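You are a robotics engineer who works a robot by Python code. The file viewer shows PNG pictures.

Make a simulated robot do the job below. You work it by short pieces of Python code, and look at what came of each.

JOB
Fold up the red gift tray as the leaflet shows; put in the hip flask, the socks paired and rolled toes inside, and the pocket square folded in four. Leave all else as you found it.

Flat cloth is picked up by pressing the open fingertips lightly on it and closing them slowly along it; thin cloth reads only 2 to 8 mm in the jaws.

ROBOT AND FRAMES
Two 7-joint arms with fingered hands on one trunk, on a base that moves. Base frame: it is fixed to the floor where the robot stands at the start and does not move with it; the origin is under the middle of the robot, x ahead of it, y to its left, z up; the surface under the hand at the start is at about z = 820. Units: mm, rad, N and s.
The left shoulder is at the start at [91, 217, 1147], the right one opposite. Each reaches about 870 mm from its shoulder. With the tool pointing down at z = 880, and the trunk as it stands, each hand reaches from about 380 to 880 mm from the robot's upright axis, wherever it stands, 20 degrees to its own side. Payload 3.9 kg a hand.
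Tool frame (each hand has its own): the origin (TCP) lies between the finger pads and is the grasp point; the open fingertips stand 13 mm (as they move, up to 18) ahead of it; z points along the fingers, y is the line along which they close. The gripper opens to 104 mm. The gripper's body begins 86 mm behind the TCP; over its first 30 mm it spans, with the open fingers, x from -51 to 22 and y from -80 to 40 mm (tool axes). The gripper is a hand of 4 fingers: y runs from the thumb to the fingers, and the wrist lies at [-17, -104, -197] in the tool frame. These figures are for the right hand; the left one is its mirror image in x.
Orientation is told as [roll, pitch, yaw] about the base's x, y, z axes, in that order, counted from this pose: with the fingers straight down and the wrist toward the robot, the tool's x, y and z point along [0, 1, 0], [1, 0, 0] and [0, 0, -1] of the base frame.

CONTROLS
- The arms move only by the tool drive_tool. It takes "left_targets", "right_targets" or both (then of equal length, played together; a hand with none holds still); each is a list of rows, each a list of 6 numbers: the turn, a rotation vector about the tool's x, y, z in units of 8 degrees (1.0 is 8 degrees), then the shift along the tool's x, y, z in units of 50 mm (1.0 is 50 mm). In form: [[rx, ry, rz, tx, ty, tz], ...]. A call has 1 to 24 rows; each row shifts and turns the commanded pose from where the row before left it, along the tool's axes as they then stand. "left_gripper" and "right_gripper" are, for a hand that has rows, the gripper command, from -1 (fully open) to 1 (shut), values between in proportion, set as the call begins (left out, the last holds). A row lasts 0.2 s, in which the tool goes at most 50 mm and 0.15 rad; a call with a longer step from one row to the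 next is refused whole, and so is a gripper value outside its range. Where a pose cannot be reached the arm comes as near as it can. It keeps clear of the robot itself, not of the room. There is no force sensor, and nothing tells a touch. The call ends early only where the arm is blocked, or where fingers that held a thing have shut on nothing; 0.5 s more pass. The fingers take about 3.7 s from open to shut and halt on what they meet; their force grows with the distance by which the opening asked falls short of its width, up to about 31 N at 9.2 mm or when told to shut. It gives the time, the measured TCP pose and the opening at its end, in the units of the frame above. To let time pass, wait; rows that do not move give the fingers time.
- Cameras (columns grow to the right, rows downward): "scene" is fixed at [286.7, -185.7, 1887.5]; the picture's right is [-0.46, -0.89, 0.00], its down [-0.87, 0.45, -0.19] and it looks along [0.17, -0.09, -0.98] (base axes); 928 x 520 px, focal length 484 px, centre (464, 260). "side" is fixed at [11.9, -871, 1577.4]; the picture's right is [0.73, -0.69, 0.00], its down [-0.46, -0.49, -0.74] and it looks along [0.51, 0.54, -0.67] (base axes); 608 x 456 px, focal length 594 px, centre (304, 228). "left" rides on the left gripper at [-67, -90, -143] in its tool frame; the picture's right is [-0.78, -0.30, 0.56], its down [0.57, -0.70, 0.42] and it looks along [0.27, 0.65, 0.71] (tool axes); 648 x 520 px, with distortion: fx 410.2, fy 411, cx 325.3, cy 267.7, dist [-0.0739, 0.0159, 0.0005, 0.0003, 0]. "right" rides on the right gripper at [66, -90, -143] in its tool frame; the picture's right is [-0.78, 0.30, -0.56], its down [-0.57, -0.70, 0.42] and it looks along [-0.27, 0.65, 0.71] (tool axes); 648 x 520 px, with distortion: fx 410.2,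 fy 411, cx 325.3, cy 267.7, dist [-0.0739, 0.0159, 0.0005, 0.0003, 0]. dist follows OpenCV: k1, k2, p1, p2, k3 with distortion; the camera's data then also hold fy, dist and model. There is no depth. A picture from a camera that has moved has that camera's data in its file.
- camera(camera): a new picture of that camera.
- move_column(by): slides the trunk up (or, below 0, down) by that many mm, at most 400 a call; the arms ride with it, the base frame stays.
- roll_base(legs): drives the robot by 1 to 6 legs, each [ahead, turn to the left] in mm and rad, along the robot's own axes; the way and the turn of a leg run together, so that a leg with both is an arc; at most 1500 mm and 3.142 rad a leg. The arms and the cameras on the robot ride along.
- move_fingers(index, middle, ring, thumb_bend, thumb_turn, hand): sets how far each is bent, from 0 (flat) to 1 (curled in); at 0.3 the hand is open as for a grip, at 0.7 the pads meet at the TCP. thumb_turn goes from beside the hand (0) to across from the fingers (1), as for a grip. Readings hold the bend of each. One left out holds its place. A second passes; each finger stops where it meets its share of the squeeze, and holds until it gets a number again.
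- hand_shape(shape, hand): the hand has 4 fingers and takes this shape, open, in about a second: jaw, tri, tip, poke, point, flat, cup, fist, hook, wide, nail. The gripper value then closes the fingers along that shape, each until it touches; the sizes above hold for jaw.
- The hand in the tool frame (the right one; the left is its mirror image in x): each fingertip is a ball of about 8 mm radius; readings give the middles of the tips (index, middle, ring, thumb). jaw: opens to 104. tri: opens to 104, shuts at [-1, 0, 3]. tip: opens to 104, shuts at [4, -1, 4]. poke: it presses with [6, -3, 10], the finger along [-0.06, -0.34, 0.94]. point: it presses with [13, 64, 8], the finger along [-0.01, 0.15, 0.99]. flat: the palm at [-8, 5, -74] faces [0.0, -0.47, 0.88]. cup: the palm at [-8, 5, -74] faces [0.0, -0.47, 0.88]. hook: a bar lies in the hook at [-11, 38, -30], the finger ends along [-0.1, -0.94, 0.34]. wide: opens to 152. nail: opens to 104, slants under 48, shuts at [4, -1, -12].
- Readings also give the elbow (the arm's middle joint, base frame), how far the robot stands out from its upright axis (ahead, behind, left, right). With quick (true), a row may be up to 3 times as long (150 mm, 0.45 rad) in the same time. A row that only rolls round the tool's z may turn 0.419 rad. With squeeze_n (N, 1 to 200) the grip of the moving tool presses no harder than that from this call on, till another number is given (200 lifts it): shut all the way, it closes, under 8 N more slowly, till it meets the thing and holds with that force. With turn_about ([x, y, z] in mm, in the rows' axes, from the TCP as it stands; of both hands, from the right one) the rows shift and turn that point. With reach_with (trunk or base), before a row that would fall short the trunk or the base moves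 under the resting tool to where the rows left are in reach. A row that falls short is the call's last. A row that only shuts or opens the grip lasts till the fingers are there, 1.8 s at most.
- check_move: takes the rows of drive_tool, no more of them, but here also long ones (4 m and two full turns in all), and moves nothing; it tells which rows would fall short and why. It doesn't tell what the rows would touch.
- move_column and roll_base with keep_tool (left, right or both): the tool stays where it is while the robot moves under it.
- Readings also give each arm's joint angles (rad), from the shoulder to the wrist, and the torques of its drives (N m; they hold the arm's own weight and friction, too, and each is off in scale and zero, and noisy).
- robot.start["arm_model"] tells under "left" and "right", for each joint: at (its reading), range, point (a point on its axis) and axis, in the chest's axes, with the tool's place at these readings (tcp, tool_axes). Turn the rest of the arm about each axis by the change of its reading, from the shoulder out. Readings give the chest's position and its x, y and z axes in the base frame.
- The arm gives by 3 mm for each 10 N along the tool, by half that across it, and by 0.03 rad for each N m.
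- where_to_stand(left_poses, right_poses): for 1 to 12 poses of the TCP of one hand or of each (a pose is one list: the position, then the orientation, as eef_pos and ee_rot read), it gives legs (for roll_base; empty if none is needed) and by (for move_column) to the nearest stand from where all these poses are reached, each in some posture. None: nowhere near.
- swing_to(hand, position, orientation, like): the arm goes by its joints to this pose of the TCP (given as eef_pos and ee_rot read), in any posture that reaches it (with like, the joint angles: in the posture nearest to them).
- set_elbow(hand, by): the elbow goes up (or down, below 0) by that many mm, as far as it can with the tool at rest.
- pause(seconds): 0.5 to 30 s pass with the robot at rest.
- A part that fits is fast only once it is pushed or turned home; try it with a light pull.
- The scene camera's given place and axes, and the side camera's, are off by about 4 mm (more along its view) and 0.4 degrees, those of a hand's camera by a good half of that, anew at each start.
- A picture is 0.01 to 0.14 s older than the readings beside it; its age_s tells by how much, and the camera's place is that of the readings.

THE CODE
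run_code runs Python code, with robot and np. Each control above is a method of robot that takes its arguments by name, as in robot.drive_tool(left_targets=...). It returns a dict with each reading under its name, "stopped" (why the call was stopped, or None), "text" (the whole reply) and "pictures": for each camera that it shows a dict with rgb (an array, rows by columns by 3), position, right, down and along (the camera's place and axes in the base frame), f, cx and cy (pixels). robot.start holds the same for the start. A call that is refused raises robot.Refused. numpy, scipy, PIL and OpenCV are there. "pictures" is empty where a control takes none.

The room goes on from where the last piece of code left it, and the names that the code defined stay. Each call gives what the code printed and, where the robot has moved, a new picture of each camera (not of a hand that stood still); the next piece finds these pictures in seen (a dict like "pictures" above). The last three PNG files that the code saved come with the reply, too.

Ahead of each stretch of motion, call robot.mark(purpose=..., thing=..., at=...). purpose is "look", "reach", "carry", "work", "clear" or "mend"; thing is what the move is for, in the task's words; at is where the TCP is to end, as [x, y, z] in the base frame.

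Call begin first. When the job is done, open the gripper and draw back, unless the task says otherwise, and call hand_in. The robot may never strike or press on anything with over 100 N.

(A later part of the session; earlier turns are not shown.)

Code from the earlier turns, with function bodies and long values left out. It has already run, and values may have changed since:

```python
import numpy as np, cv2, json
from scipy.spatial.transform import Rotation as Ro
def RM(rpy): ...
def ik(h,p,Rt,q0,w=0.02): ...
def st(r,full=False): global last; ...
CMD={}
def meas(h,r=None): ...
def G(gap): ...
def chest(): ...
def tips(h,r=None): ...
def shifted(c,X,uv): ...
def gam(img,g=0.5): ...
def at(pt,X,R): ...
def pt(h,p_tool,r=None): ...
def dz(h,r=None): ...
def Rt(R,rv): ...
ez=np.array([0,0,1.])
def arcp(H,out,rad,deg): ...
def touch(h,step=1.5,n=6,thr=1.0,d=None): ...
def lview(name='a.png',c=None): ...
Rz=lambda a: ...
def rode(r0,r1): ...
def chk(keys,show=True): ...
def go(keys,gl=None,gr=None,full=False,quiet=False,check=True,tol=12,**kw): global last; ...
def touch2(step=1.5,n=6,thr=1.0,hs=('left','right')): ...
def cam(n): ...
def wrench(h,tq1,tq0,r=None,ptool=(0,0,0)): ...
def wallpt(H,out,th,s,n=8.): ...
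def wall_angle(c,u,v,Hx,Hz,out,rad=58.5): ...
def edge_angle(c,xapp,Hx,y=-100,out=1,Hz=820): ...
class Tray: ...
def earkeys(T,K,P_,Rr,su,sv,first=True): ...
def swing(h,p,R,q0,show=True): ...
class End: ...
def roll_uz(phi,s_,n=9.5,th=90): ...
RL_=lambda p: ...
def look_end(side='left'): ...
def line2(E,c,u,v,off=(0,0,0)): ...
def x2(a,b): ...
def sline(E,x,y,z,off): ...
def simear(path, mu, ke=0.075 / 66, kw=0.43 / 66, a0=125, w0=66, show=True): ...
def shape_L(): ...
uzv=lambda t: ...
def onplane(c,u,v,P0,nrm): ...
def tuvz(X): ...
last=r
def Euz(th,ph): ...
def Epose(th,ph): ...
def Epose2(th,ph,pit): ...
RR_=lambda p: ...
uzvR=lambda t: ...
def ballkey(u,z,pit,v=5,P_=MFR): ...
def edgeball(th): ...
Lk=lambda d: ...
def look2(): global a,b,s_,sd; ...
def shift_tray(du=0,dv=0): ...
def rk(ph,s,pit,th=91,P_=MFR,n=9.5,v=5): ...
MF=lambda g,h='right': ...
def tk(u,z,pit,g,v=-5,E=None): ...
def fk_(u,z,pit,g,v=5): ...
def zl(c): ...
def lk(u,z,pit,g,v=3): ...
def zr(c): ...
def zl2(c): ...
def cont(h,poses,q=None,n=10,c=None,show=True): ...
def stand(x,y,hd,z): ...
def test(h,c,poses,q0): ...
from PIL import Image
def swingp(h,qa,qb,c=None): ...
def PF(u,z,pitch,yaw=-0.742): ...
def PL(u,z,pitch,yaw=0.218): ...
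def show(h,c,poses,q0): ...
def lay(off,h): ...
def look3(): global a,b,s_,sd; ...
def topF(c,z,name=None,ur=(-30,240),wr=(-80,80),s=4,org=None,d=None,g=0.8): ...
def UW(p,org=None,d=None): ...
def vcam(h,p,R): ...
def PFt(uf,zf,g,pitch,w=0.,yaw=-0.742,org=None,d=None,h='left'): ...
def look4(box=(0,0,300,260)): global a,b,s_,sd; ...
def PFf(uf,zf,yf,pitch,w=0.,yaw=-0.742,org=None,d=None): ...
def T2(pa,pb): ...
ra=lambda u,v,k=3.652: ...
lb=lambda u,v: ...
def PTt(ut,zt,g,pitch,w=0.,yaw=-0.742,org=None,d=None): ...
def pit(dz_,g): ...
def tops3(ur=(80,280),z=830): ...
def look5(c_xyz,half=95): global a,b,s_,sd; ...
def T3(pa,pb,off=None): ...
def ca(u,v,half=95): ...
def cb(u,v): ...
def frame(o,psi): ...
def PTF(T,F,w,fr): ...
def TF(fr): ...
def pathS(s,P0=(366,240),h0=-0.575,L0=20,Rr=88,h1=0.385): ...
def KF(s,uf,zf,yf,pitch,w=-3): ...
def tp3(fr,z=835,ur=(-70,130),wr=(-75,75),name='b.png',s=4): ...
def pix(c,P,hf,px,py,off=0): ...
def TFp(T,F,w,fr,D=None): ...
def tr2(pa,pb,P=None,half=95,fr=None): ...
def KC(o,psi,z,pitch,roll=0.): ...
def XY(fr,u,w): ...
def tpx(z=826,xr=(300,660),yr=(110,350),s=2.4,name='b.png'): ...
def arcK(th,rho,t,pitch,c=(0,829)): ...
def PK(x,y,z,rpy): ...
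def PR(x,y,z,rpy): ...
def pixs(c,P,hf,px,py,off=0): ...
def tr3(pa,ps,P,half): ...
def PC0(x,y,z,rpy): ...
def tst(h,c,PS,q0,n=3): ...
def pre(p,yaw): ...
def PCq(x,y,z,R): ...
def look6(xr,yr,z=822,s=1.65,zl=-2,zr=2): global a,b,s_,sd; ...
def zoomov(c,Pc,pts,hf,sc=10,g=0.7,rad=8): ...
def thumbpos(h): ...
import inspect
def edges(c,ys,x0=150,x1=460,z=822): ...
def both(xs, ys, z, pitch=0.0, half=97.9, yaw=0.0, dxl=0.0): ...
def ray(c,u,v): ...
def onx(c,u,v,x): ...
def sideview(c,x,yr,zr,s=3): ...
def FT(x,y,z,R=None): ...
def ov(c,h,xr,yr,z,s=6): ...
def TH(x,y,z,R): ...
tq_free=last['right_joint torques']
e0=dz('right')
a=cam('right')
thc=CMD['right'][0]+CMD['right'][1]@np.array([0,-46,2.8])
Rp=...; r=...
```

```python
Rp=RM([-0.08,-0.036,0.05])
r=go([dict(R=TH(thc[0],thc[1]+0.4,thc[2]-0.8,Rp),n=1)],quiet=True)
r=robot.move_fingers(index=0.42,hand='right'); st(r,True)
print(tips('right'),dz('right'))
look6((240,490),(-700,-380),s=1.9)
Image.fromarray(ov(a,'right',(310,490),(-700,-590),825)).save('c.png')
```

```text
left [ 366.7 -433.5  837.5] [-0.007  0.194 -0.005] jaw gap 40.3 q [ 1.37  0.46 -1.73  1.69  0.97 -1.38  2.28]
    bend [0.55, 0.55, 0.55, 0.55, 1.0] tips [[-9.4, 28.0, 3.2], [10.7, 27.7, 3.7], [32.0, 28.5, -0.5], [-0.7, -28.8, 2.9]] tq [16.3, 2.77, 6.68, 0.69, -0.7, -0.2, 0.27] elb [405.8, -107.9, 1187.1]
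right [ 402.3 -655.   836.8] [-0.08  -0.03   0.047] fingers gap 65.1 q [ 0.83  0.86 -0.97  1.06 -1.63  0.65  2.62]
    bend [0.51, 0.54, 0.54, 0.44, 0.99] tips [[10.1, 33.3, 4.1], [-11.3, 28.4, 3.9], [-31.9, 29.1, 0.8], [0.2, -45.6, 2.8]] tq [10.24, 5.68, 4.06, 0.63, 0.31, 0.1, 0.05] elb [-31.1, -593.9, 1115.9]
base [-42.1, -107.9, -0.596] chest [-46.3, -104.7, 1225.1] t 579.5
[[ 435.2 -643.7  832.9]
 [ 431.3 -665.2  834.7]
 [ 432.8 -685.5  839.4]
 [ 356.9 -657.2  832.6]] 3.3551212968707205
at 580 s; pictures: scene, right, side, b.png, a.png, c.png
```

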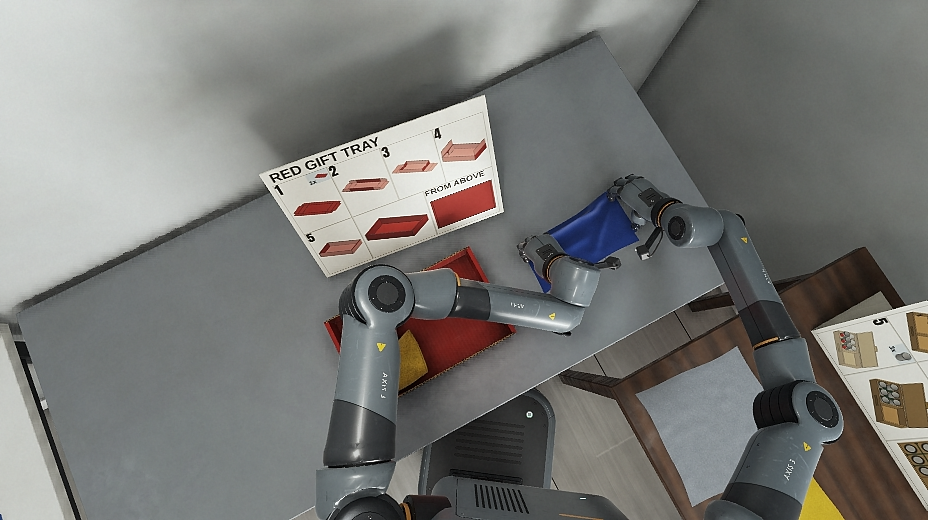

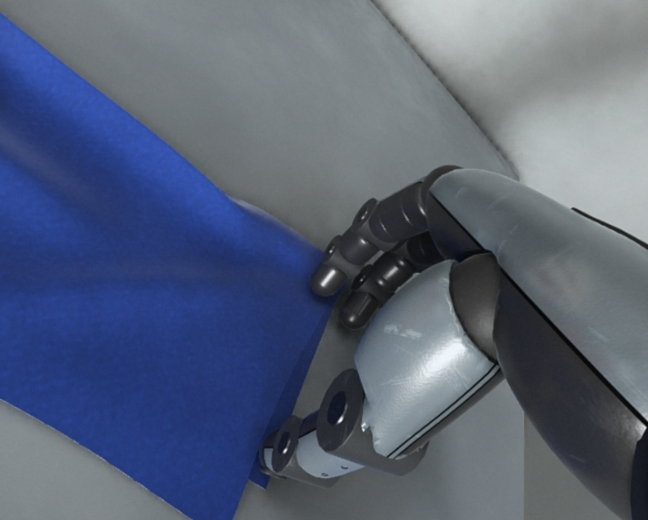

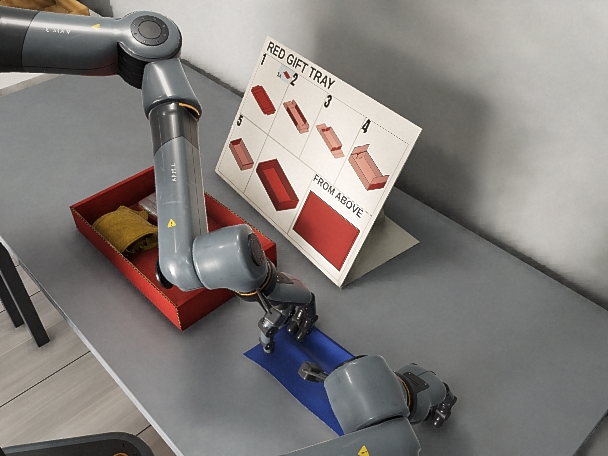

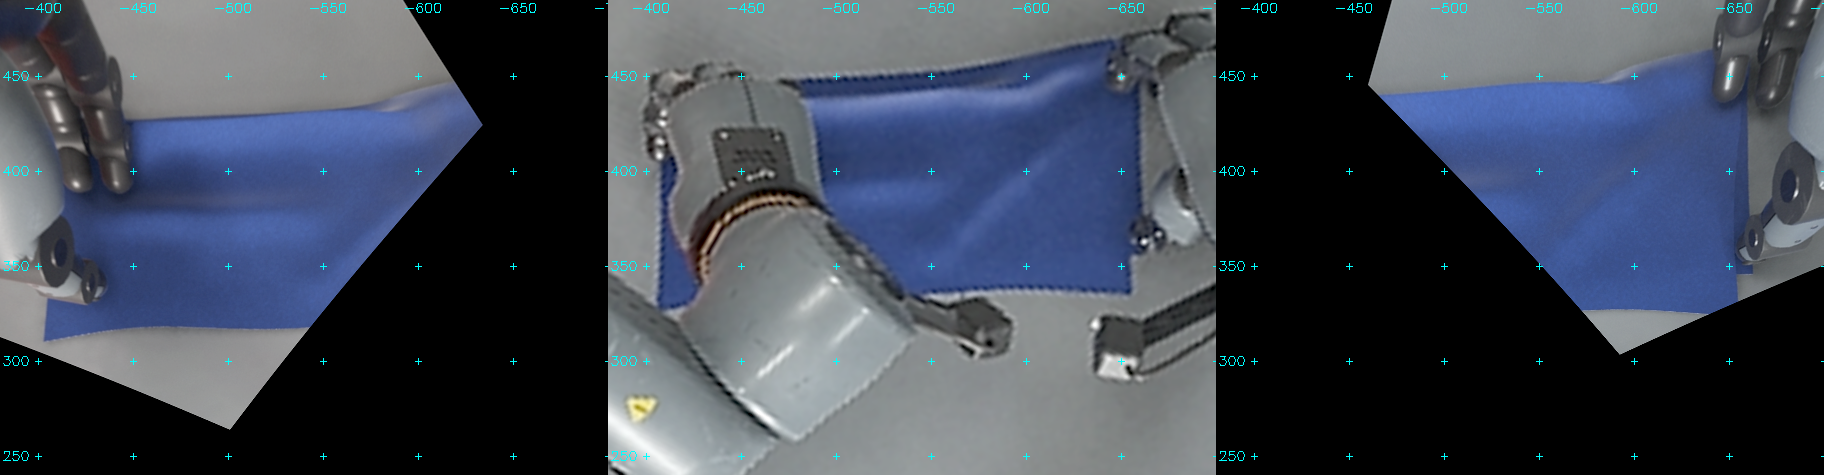

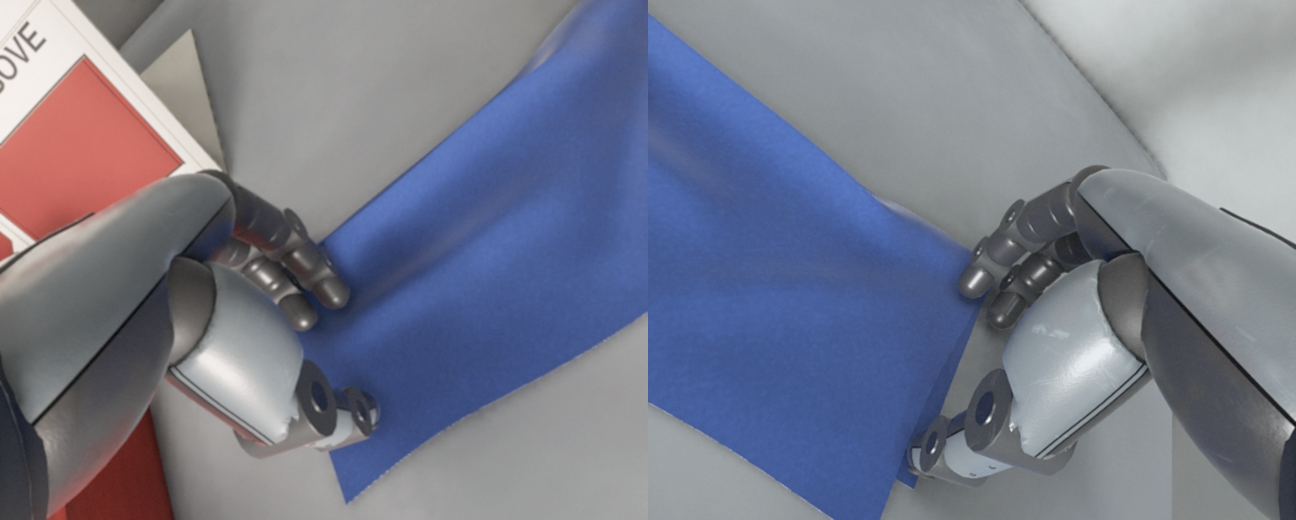

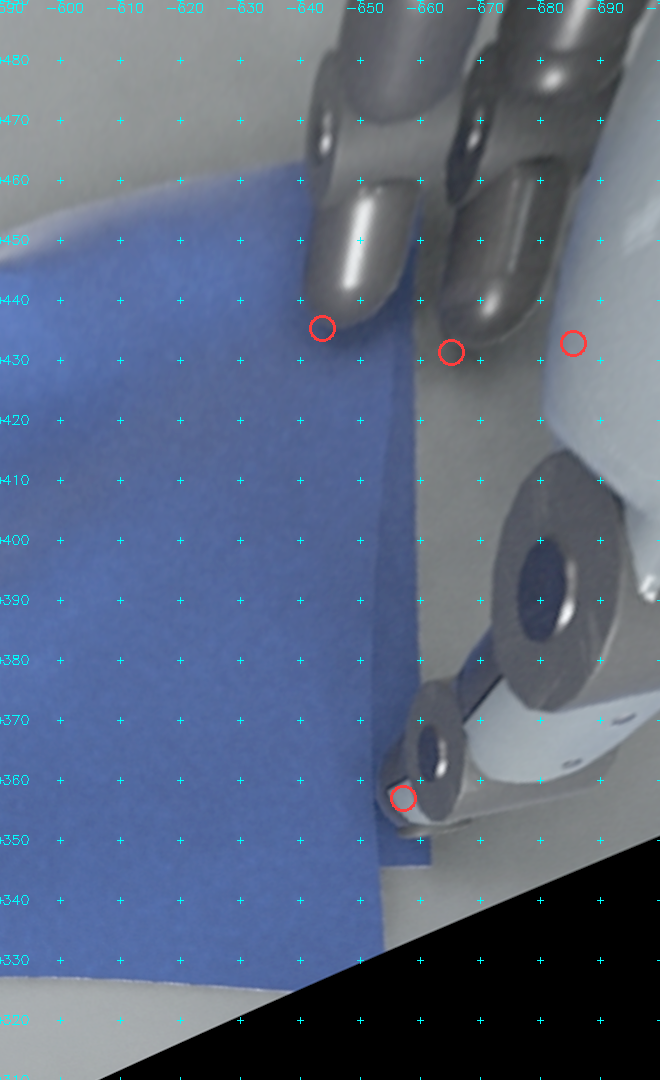

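```python
pm=CMD['left'][0]+CMD['left'][1]@np.array([11,27.5,3.8])
RL=Ro.from_euler('x',-0.08).as_matrix()@CMD['left'][1]
r=go([dict(L=at((11,27.5,3.8),pm+[0,0,0.3],RL),R=CMD['right'],n=2)],squeeze_n=25)
r=robot.move_fingers(index=0.41,hand='right'); st(r,True)
print(tips('right'),dz('right'),tips('left'))
look6((240,490),(-700,-380),s=1.9)
Image.fromarray(ov(a,'right',(310,490),(-700,-590),825)).save('c.png')
```

```text
left [ 366.6 -432.1  837.7] [-0.079  0.194 -0.019] err [0.2 0.1 3.8] [ 0.002 -0.005 -0.003] gap 39.7 q [ 1.37  0.51 -1.75  1.75  0.91 -1.33  2.35]
right [ 402.5 -655.   836.4] [-0.082 -0.025  0.047] err [ 0.7 -0.3  3. ] [-0.003  0.011 -0.003] gap 74.5 q [ 0.83  0.86 -0.97  1.06 -1.63  0.65  2.62]
left [ 366.5 -432.1  838. ] [-0.079  0.194 -0.019] jaw gap 39.7 q [ 1.37  0.51 -1.75  1.75  0.91 -1.33  2.35]
    bend [0.54, 0.55, 0.55, 0.55, 1.0] tips [[-9.4, 28.0, 3.2], [10.9, 27.2, 3.7], [32.0, 28.5, -0.5], [-0.7, -28.8, 2.9]] tq [16.71, 2.14, 6.98, 0.43, -0.79, -0.15, 0.3] elb [412.2, -96.0, 1188.9]
right [ 402.2 -655.   836.5] [-0.082 -0.025  0.047] fingers gap 75.2 q [ 0.83  0.86 -0.97  1.06 -1.63  0.65  2.62]
    bend [0.42, 0.54, 0.54, 0.43, 0.99] tips [[10.3, 42.5, 4.4], [-11.3, 28.4, 3.9], [-31.9, 29.1, 0.8], [0.2, -45.6, 2.8]] tq [9.88, 6.35, 4.45, 0.84, 0.34, -0.17, 0.0] elb [-30.1, -593.8, 1115.8]
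base [-42.1, -107.9, -0.596] chest [-46.1, -104.7, 1225.4] t 581.5
[[ 444.3 -643.1  832.3]
 [ 431.2 -665.2  834.2]
 [ 432.7 -685.5  839. ]
 [ 356.7 -657.2  832.6]] 3.055121296870766 [[ 393.3 -442.2  830.2]
 [ 392.5 -422.   828.3]
 [ 394.7 -400.7  830.5]
 [ 337.7 -432.5  840.8]]
at 582 s; pictures: scene, right, left, side, b.png, a.png, c.png
```

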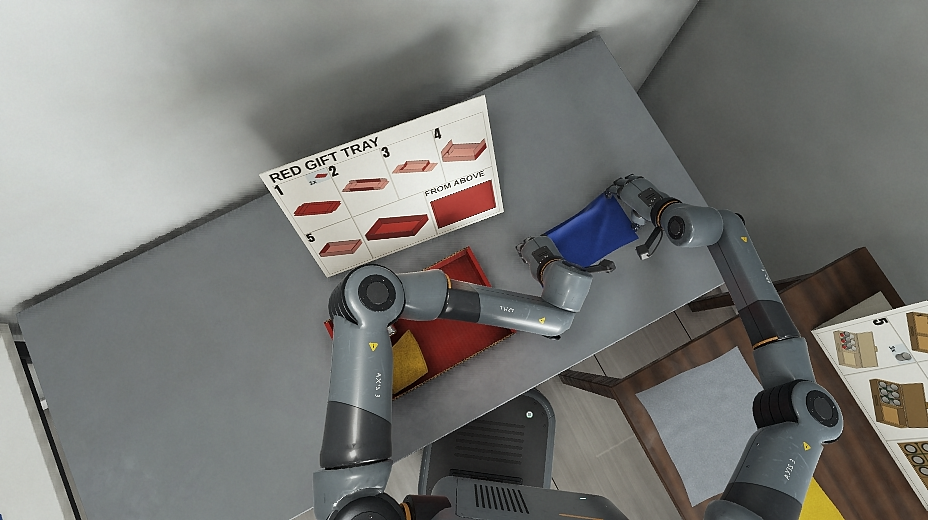

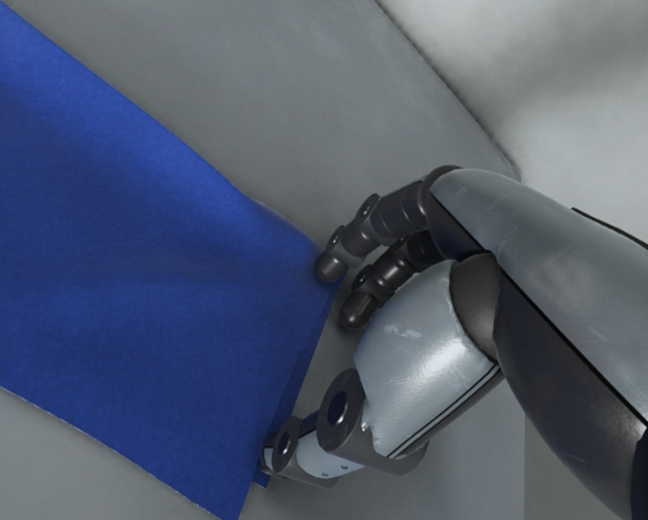

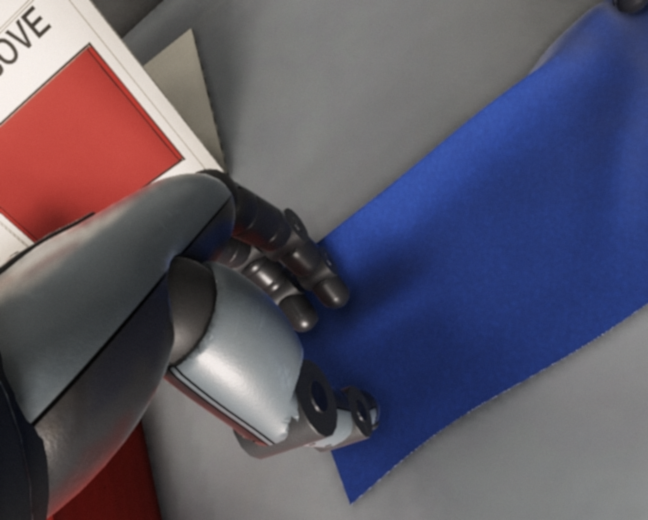

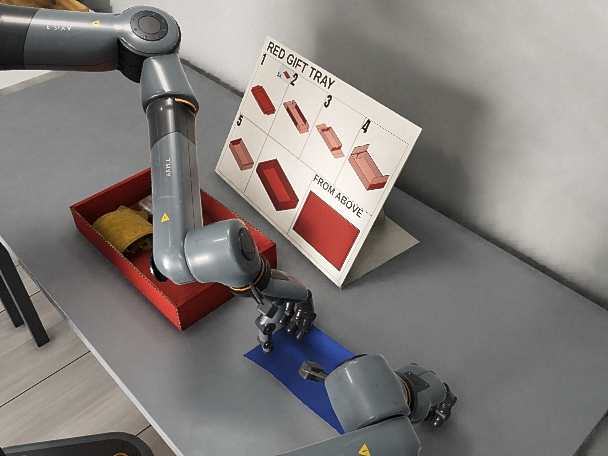

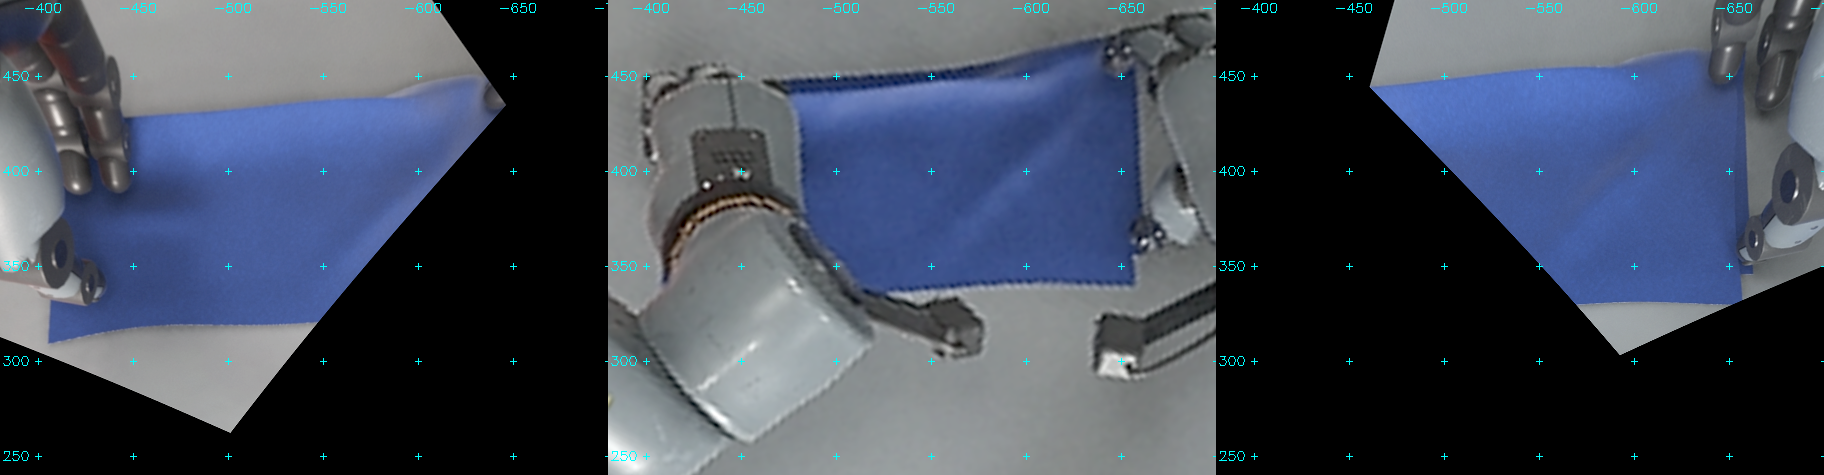

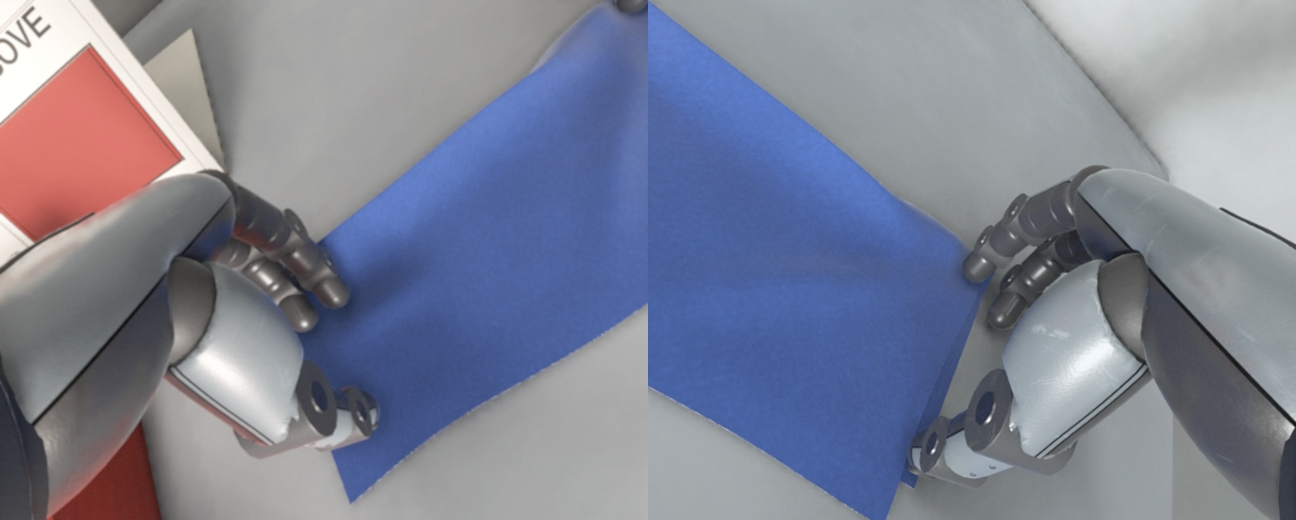

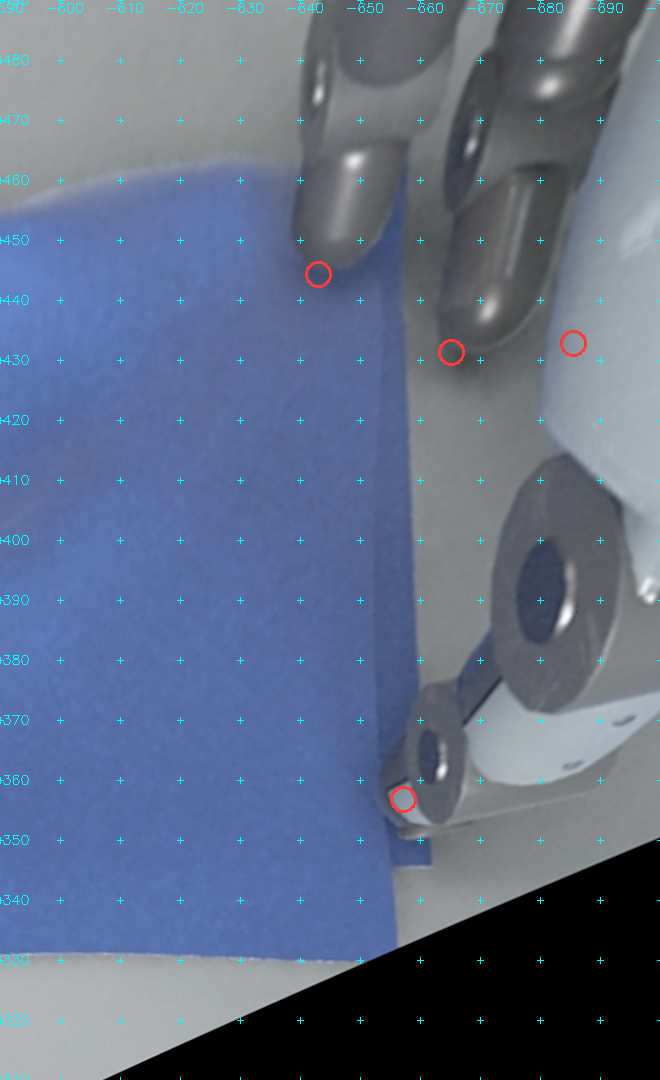

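```python
Rp=RM([-0.08,-0.024,0.05])
r=go([dict(R=TH(thc[0],thc[1]+0.4,thc[2]-0.8,Rp),n=1)],quiet=True)
r=robot.move_fingers(index=0.29,hand='right'); st(r,True)
print(tips('right'),dz('right'))
look6((240,490),(-700,-380),s=1.9)
Image.fromarray(ov(a,'right',(310,490),(-700,-590),825)).save('c.png')
```

```text
left [ 366.  -432.2  838.1] [-0.078  0.194 -0.019] jaw gap 39.9 q [ 1.37  0.5  -1.75  1.75  0.91 -1.33  2.35]
    bend [0.54, 0.55, 0.55, 0.55, 1.0] tips [[-9.4, 28.0, 3.2], [11.7, 27.4, 3.9], [32.0, 28.5, -0.5], [-0.7, -28.8, 2.9]] tq [17.01, 2.79, 7.14, 0.51, -0.82, -0.22, 0.29] elb [412.2, -96.0, 1188.9]
right [ 402.4 -655.   836.4] [-0.079 -0.021  0.046] fingers gap 75.2 q [ 0.84  0.85 -0.97  1.05 -1.63  0.66  2.62]
    bend [0.42, 0.54, 0.54, 0.43, 0.99] tips [[10.6, 44.0, 3.6], [-11.3, 28.4, 3.9], [-31.9, 29.1, 0.8], [0.2, -45.6, 2.8]] tq [9.64, 5.77, 4.08, 0.92, 0.33, 0.0, -0.08] elb [-29.1, -593.9, 1116.0]
base [-42.1, -107.9, -0.596] chest [-46.5, -104.6, 1225.4] t 582.9
[[ 446.  -642.7  832.9]
 [ 431.4 -665.3  834. ]
 [ 432.9 -685.5  838.7]
 [ 356.9 -657.1  832.6]] 3.5058649856139255
at 583 s; pictures: scene, side, b.png, a.png, c.png
```

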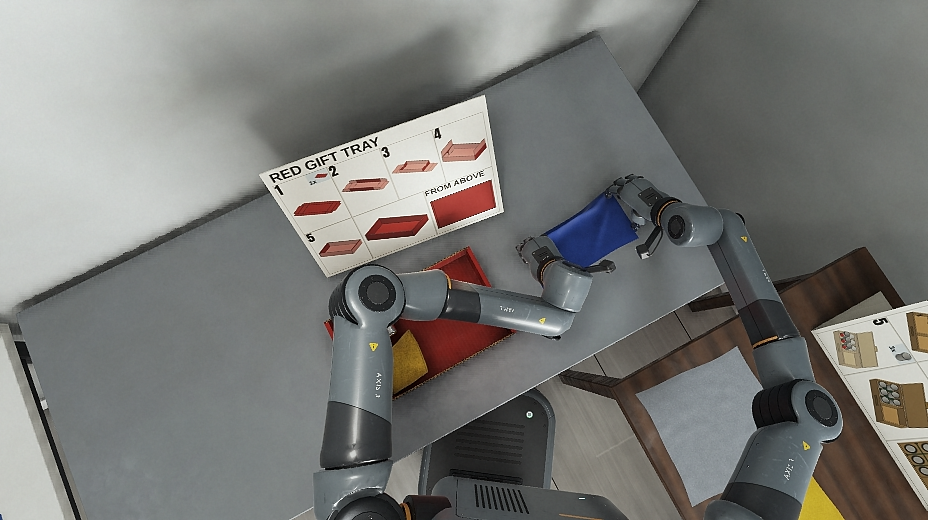

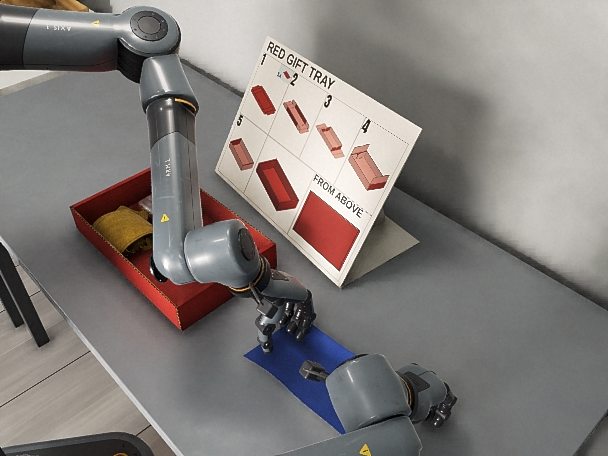

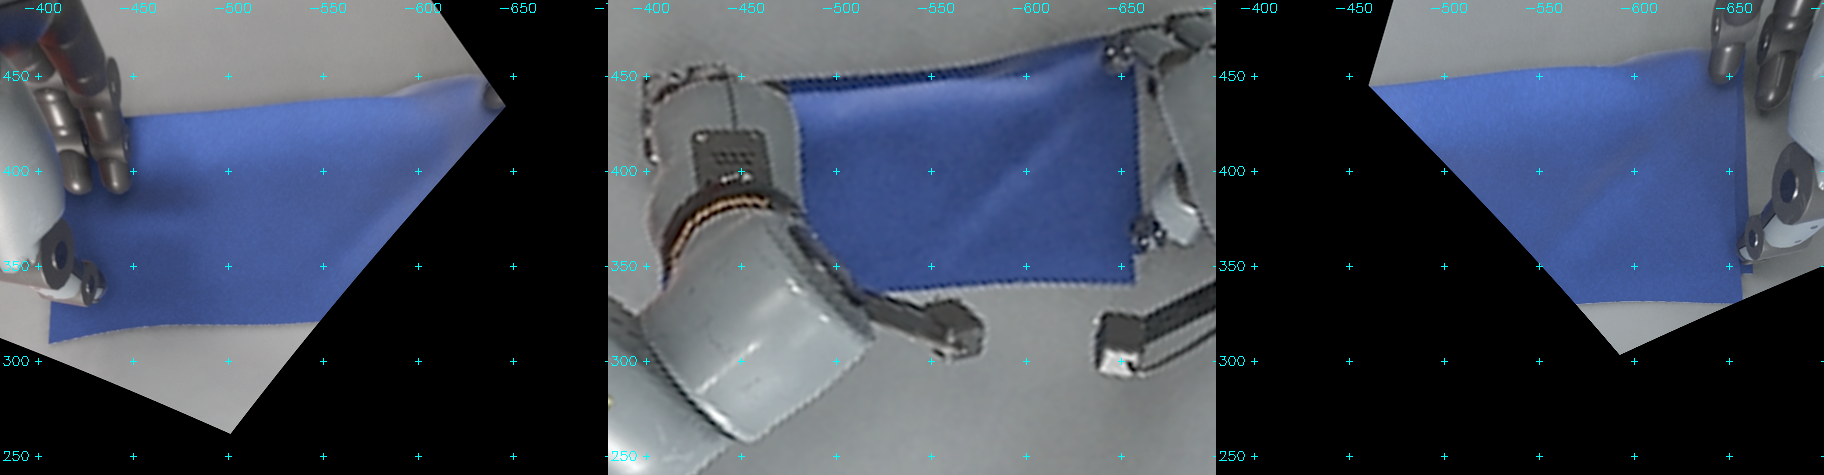

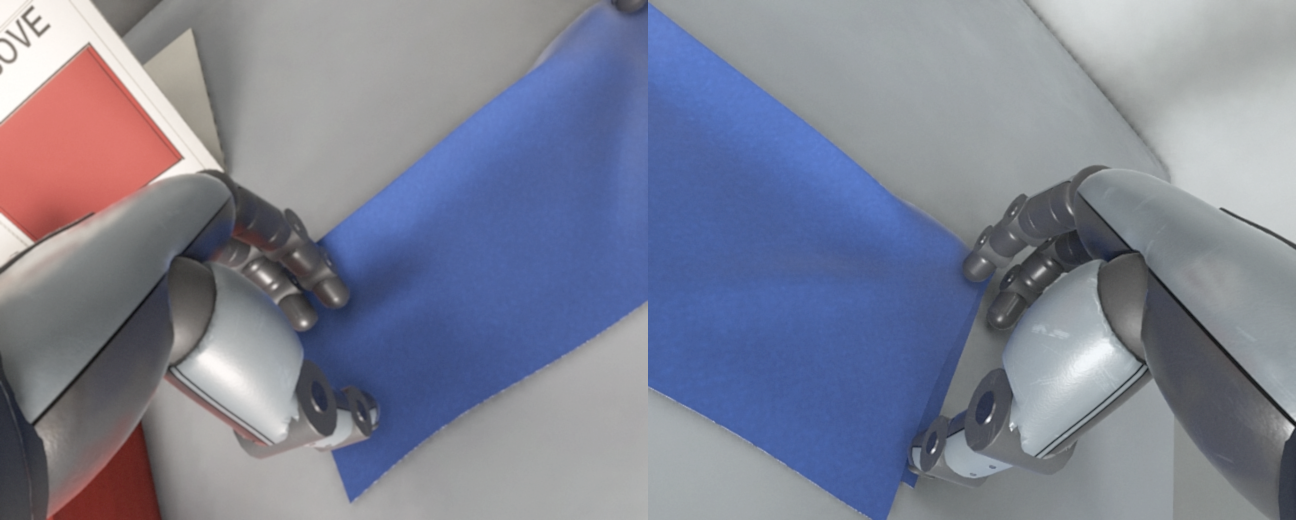

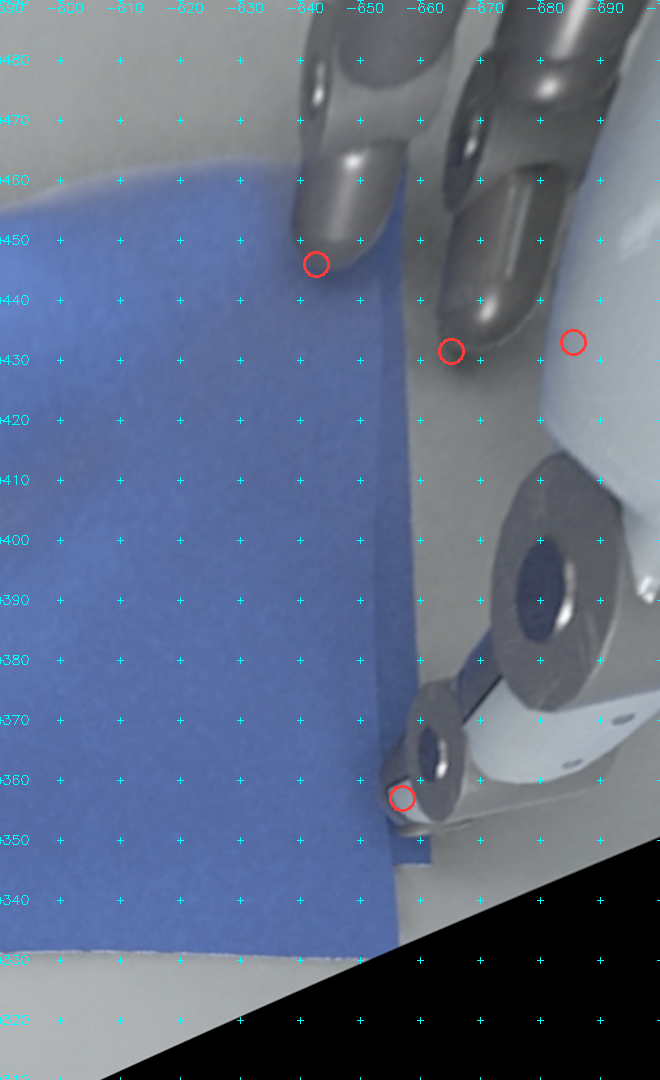

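```python
Rp=RM([-0.08,-0.032,0.05])
r=go([dict(R=TH(thc[0],thc[1]+0.4,thc[2]-0.4,Rp),n=2)],full=True)
r=robot.move_fingers(index=0.29,hand='right'); st(r,True)
print(tips('right'),dz('right'))
look6((240,490),(-700,-380),s=1.9)
Image.fromarray(ov(a,'right',(310,490),(-700,-590),825)).save('c.png')
```

```text
right [ 402.8 -654.5  836.6] [-0.084 -0.028  0.05 ] err [1.  0.2 2.9] [-0.004  0.004 -0.   ] gap 78.3 q [ 0.83  0.86 -0.97  1.06 -1.63  0.65  2.62]
    bend [0.4, 0.54, 0.54, 0.43, 0.99] tips [[10.9, 45.8, 4.6], [-11.3, 28.4, 3.9], [-31.9, 29.1, 0.8], [0.2, -45.6, 2.8]] tq [9.69, 6.94, 4.44, 0.82, 0.29, -0.15, 0.03]
left [ 366.3 -432.2  838.1] [-0.079  0.194 -0.017] jaw gap 39.9 q [ 1.37  0.5  -1.75  1.75  0.91 -1.33  2.35]
    bend [0.54, 0.55, 0.55, 0.55, 1.0] tips [[-9.4, 28.0, 3.2], [11.7, 27.4, 3.9], [32.0, 28.5, -0.5], [-0.7, -28.8, 2.9]] tq [16.75, 2.67, 7.0, 0.28, -0.86, -0.21, 0.32] elb [412.2, -96.0, 1188.9]
right [ 402.7 -654.6  836.5] [-0.084 -0.026  0.051] fingers gap 92.4 q [ 0.83  0.86 -0.97  1.06 -1.63  0.65  2.62]
    bend [0.3, 0.54, 0.54, 0.43, 0.99] tips [[11.8, 60.2, 2.0], [-11.3, 28.4, 3.9], [-31.9, 29.1, 0.8], [0.2, -45.6, 2.8]] tq [10.17, 6.34, 4.29, 0.38, 0.28, 0.0, 0.02] elb [-30.0, -593.9, 1116.0]
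base [-42.1, -107.9, -0.596] chest [-45.9, -104.7, 1225.4] t 585.0
[[ 462.3 -640.   835.1]
 [ 431.7 -664.7  834.3]
 [ 433.3 -684.9  839.1]
 [ 357.2 -657.   832.5]] 2.8386353238117863
at 585 s; pictures: scene, right, side, b.png, a.png, c.png
```

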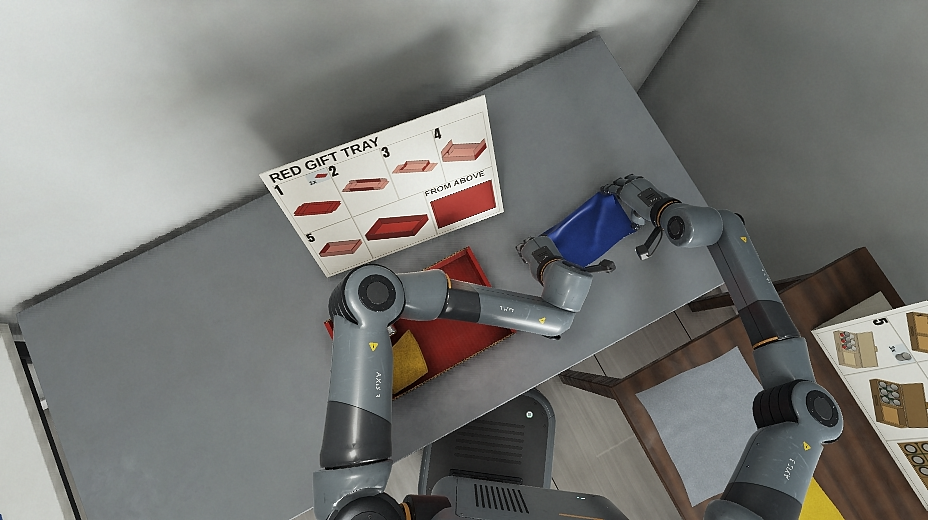

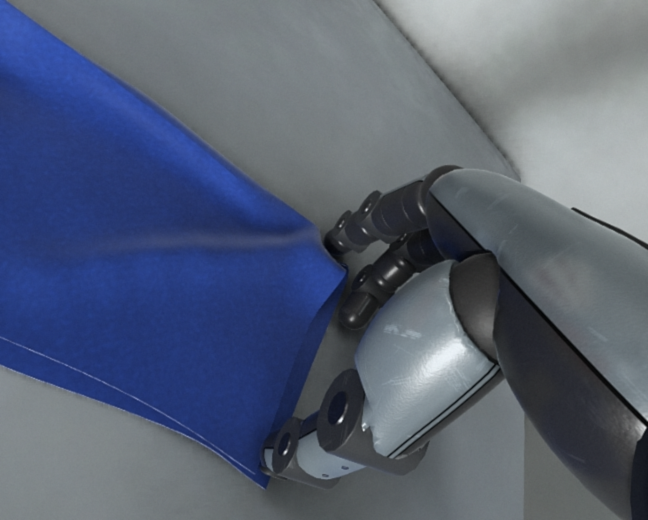

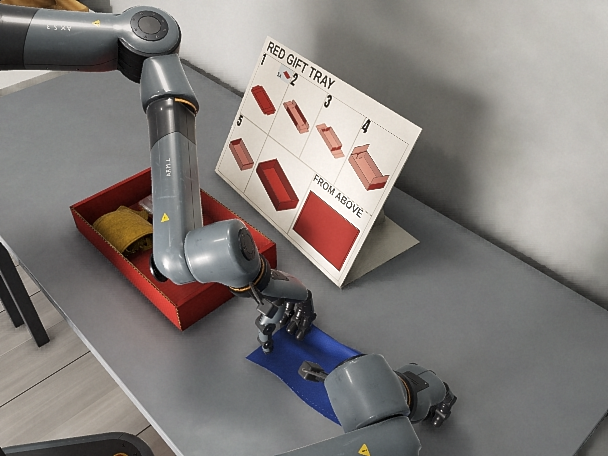

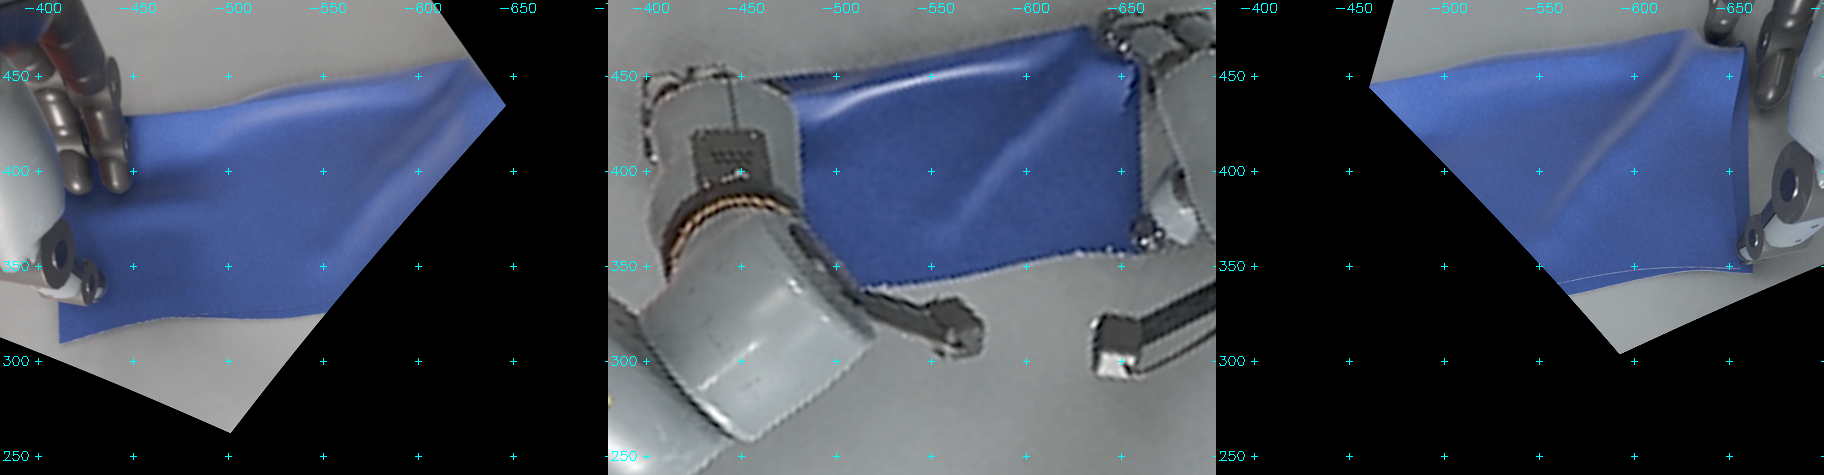

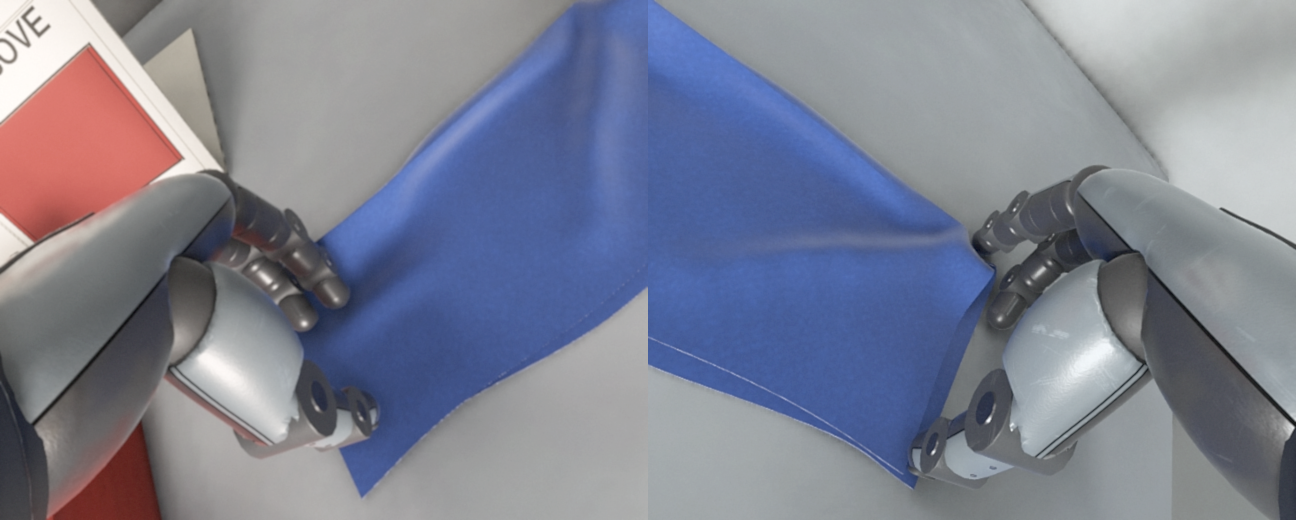

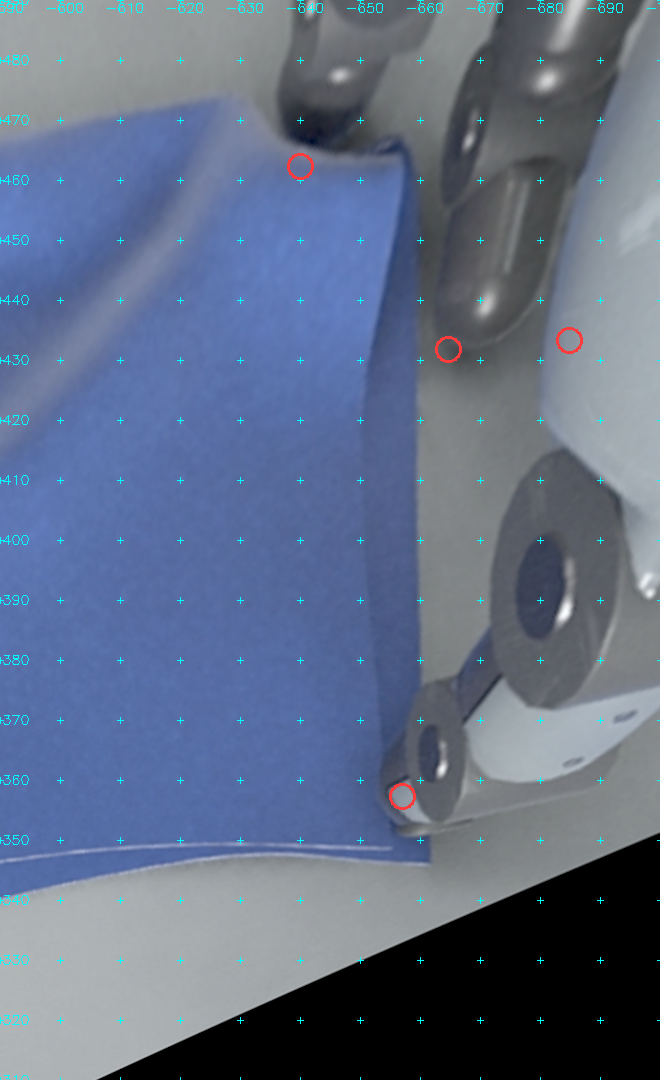

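```python
YL=-np.pi/2+0.1; YR=np.pi/2+0.1
k1=dict(L=(CMD['left'][0]+[0,0,14],None),R=CMD['right'],n=2)
k2=dict(L=(CMD['left'][0]+[3,0,40],RM([-0.04,0.14,-0.12])),R=(CMD['right'][0]+[4,0,22],None),n=2)
k3=dict(L=([400,-440,925],RM([0,0,-0.85])),R=([375,-660,925],RM([0,0,0.9])))
k4=dict(L=([422,-490,900],RM([0,0,YL])),R=([348,-570,900],RM([0,0,YR])))
k5=dict(L=([428,-524,833],RM([0,0,YL])),R=([345,-534,837],RM([0,0,YR])))
print(chk([k1,k2,k3,k4,k5]))
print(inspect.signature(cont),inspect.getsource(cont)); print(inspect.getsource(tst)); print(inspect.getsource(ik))
```

```text
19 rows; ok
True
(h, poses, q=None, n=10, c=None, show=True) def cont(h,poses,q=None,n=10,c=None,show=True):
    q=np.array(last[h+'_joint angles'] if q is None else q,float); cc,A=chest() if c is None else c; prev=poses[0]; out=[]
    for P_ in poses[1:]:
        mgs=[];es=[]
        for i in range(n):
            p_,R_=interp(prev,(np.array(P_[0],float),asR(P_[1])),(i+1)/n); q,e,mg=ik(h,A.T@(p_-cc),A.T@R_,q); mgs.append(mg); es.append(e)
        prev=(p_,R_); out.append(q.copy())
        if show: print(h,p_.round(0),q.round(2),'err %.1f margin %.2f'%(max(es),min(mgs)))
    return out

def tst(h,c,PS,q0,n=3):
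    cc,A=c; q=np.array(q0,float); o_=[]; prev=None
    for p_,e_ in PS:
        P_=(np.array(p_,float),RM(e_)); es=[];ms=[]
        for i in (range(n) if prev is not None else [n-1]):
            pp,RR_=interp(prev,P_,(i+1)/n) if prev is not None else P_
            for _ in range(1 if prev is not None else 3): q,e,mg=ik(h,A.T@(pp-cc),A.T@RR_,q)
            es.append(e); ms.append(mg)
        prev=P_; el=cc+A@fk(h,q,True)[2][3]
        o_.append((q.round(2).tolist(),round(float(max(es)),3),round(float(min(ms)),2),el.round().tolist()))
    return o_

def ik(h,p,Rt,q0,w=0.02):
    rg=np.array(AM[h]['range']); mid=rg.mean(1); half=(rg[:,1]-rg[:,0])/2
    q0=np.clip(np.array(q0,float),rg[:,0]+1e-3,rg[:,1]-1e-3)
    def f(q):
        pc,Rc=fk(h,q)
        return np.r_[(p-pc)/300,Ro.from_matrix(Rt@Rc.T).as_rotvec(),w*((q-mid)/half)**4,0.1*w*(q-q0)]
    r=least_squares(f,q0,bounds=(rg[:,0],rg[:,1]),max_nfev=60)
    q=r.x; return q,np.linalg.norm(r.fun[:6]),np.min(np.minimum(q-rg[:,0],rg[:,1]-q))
at 585 s; pictures: scene, side
```

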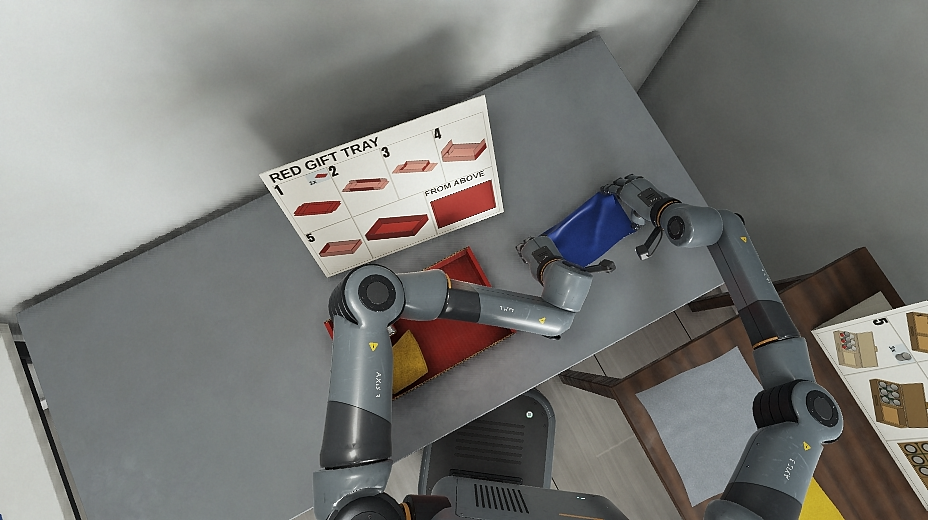

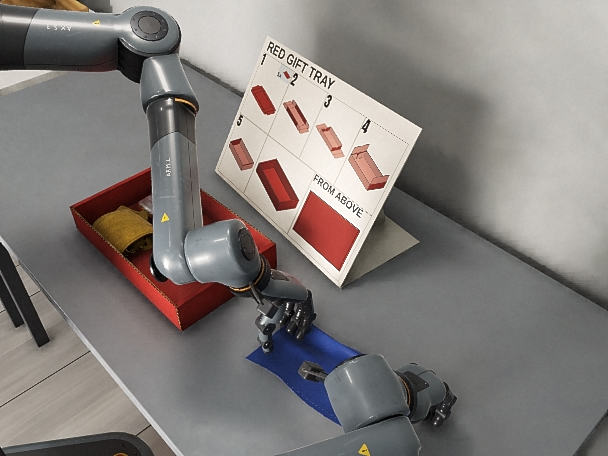

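```python
PL=[([428,-524,833],[0,0,YL]),([420,-500,1010],[0,0,-1.54]),([410,-265,1010],[0,0,-1.54]),([410,-255,937],[0,-0.05,-1.54]),([408,-168,835],[0,-0.25,-1.54])]
PR=[([345,-534,837],[0,0,YR]),([337,-505,1014],[0,0,1.6]),([327,-268,1014],[0,0,1.6]),([327,-258,941],[0,0.05,1.6]),([325,-171,839],[0,0.25,1.6])]
ks=[k1,k2,k3,k4]+[dict(L=(np.array(l[0],float),RM(l[1])),R=(np.array(r_[0],float),RM(r_[1]))) for l,r_ in zip(PL,PR)]
print(chk(ks))
cont('left',[CMD['left']]+[k['L'] for k in ks],n=4); cont('right',[CMD['right']]+[k['R'] for k in ks],n=4)
robot.mark(purpose='reach',thing='pocket square',at=[428,-524,833])
go([k1,k2],quiet=True)
r=go([k3],gl=G(34),gr=G(34),full=True)
look6((280,520),(-700,-380),s=1.9)
```

```text
36 rows; ok
True
Traceback (most recent call last):
  File "code261", line 5, in <module>
    cont('left',[CMD['left']]+[k['L'] for k in ks],n=4); cont('right',[CMD['right']]+[k['R'] for k in ks],n=4)
    ~~~~^^^^^^^^^^^^^^^^^^^^^^^^^^^^^^^^^^^^^^^^^^^^^^^
  File "code113", line 8, in cont
    p_,R_=interp(prev,(np.array(P_[0],float),asR(P_[1])),(i+1)/n); q,e,mg=ik(h,A.T@(p_-cc),A.T@R_,q); mgs.append(mg); es.append(e)
                                             ~~~^^^^^^^
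  File "code7", line 9, in asR
    R=np.asarray(R,float); return R if R.shape==(3,3) else RM(R)
                                                           ~~^^^
  File "code4", line 15, in RM
    def RM(rpy): return Ro.from_euler('xyz',rpy).as_matrix()@R0
                        ~~~~~~~~~~~~~^^^^^^^^^^^
ValueError: Expected `angles` to be at most 2-dimensional with width equal to number of axes specified, got () for shape
at 585 s; pictures: scene, side
```

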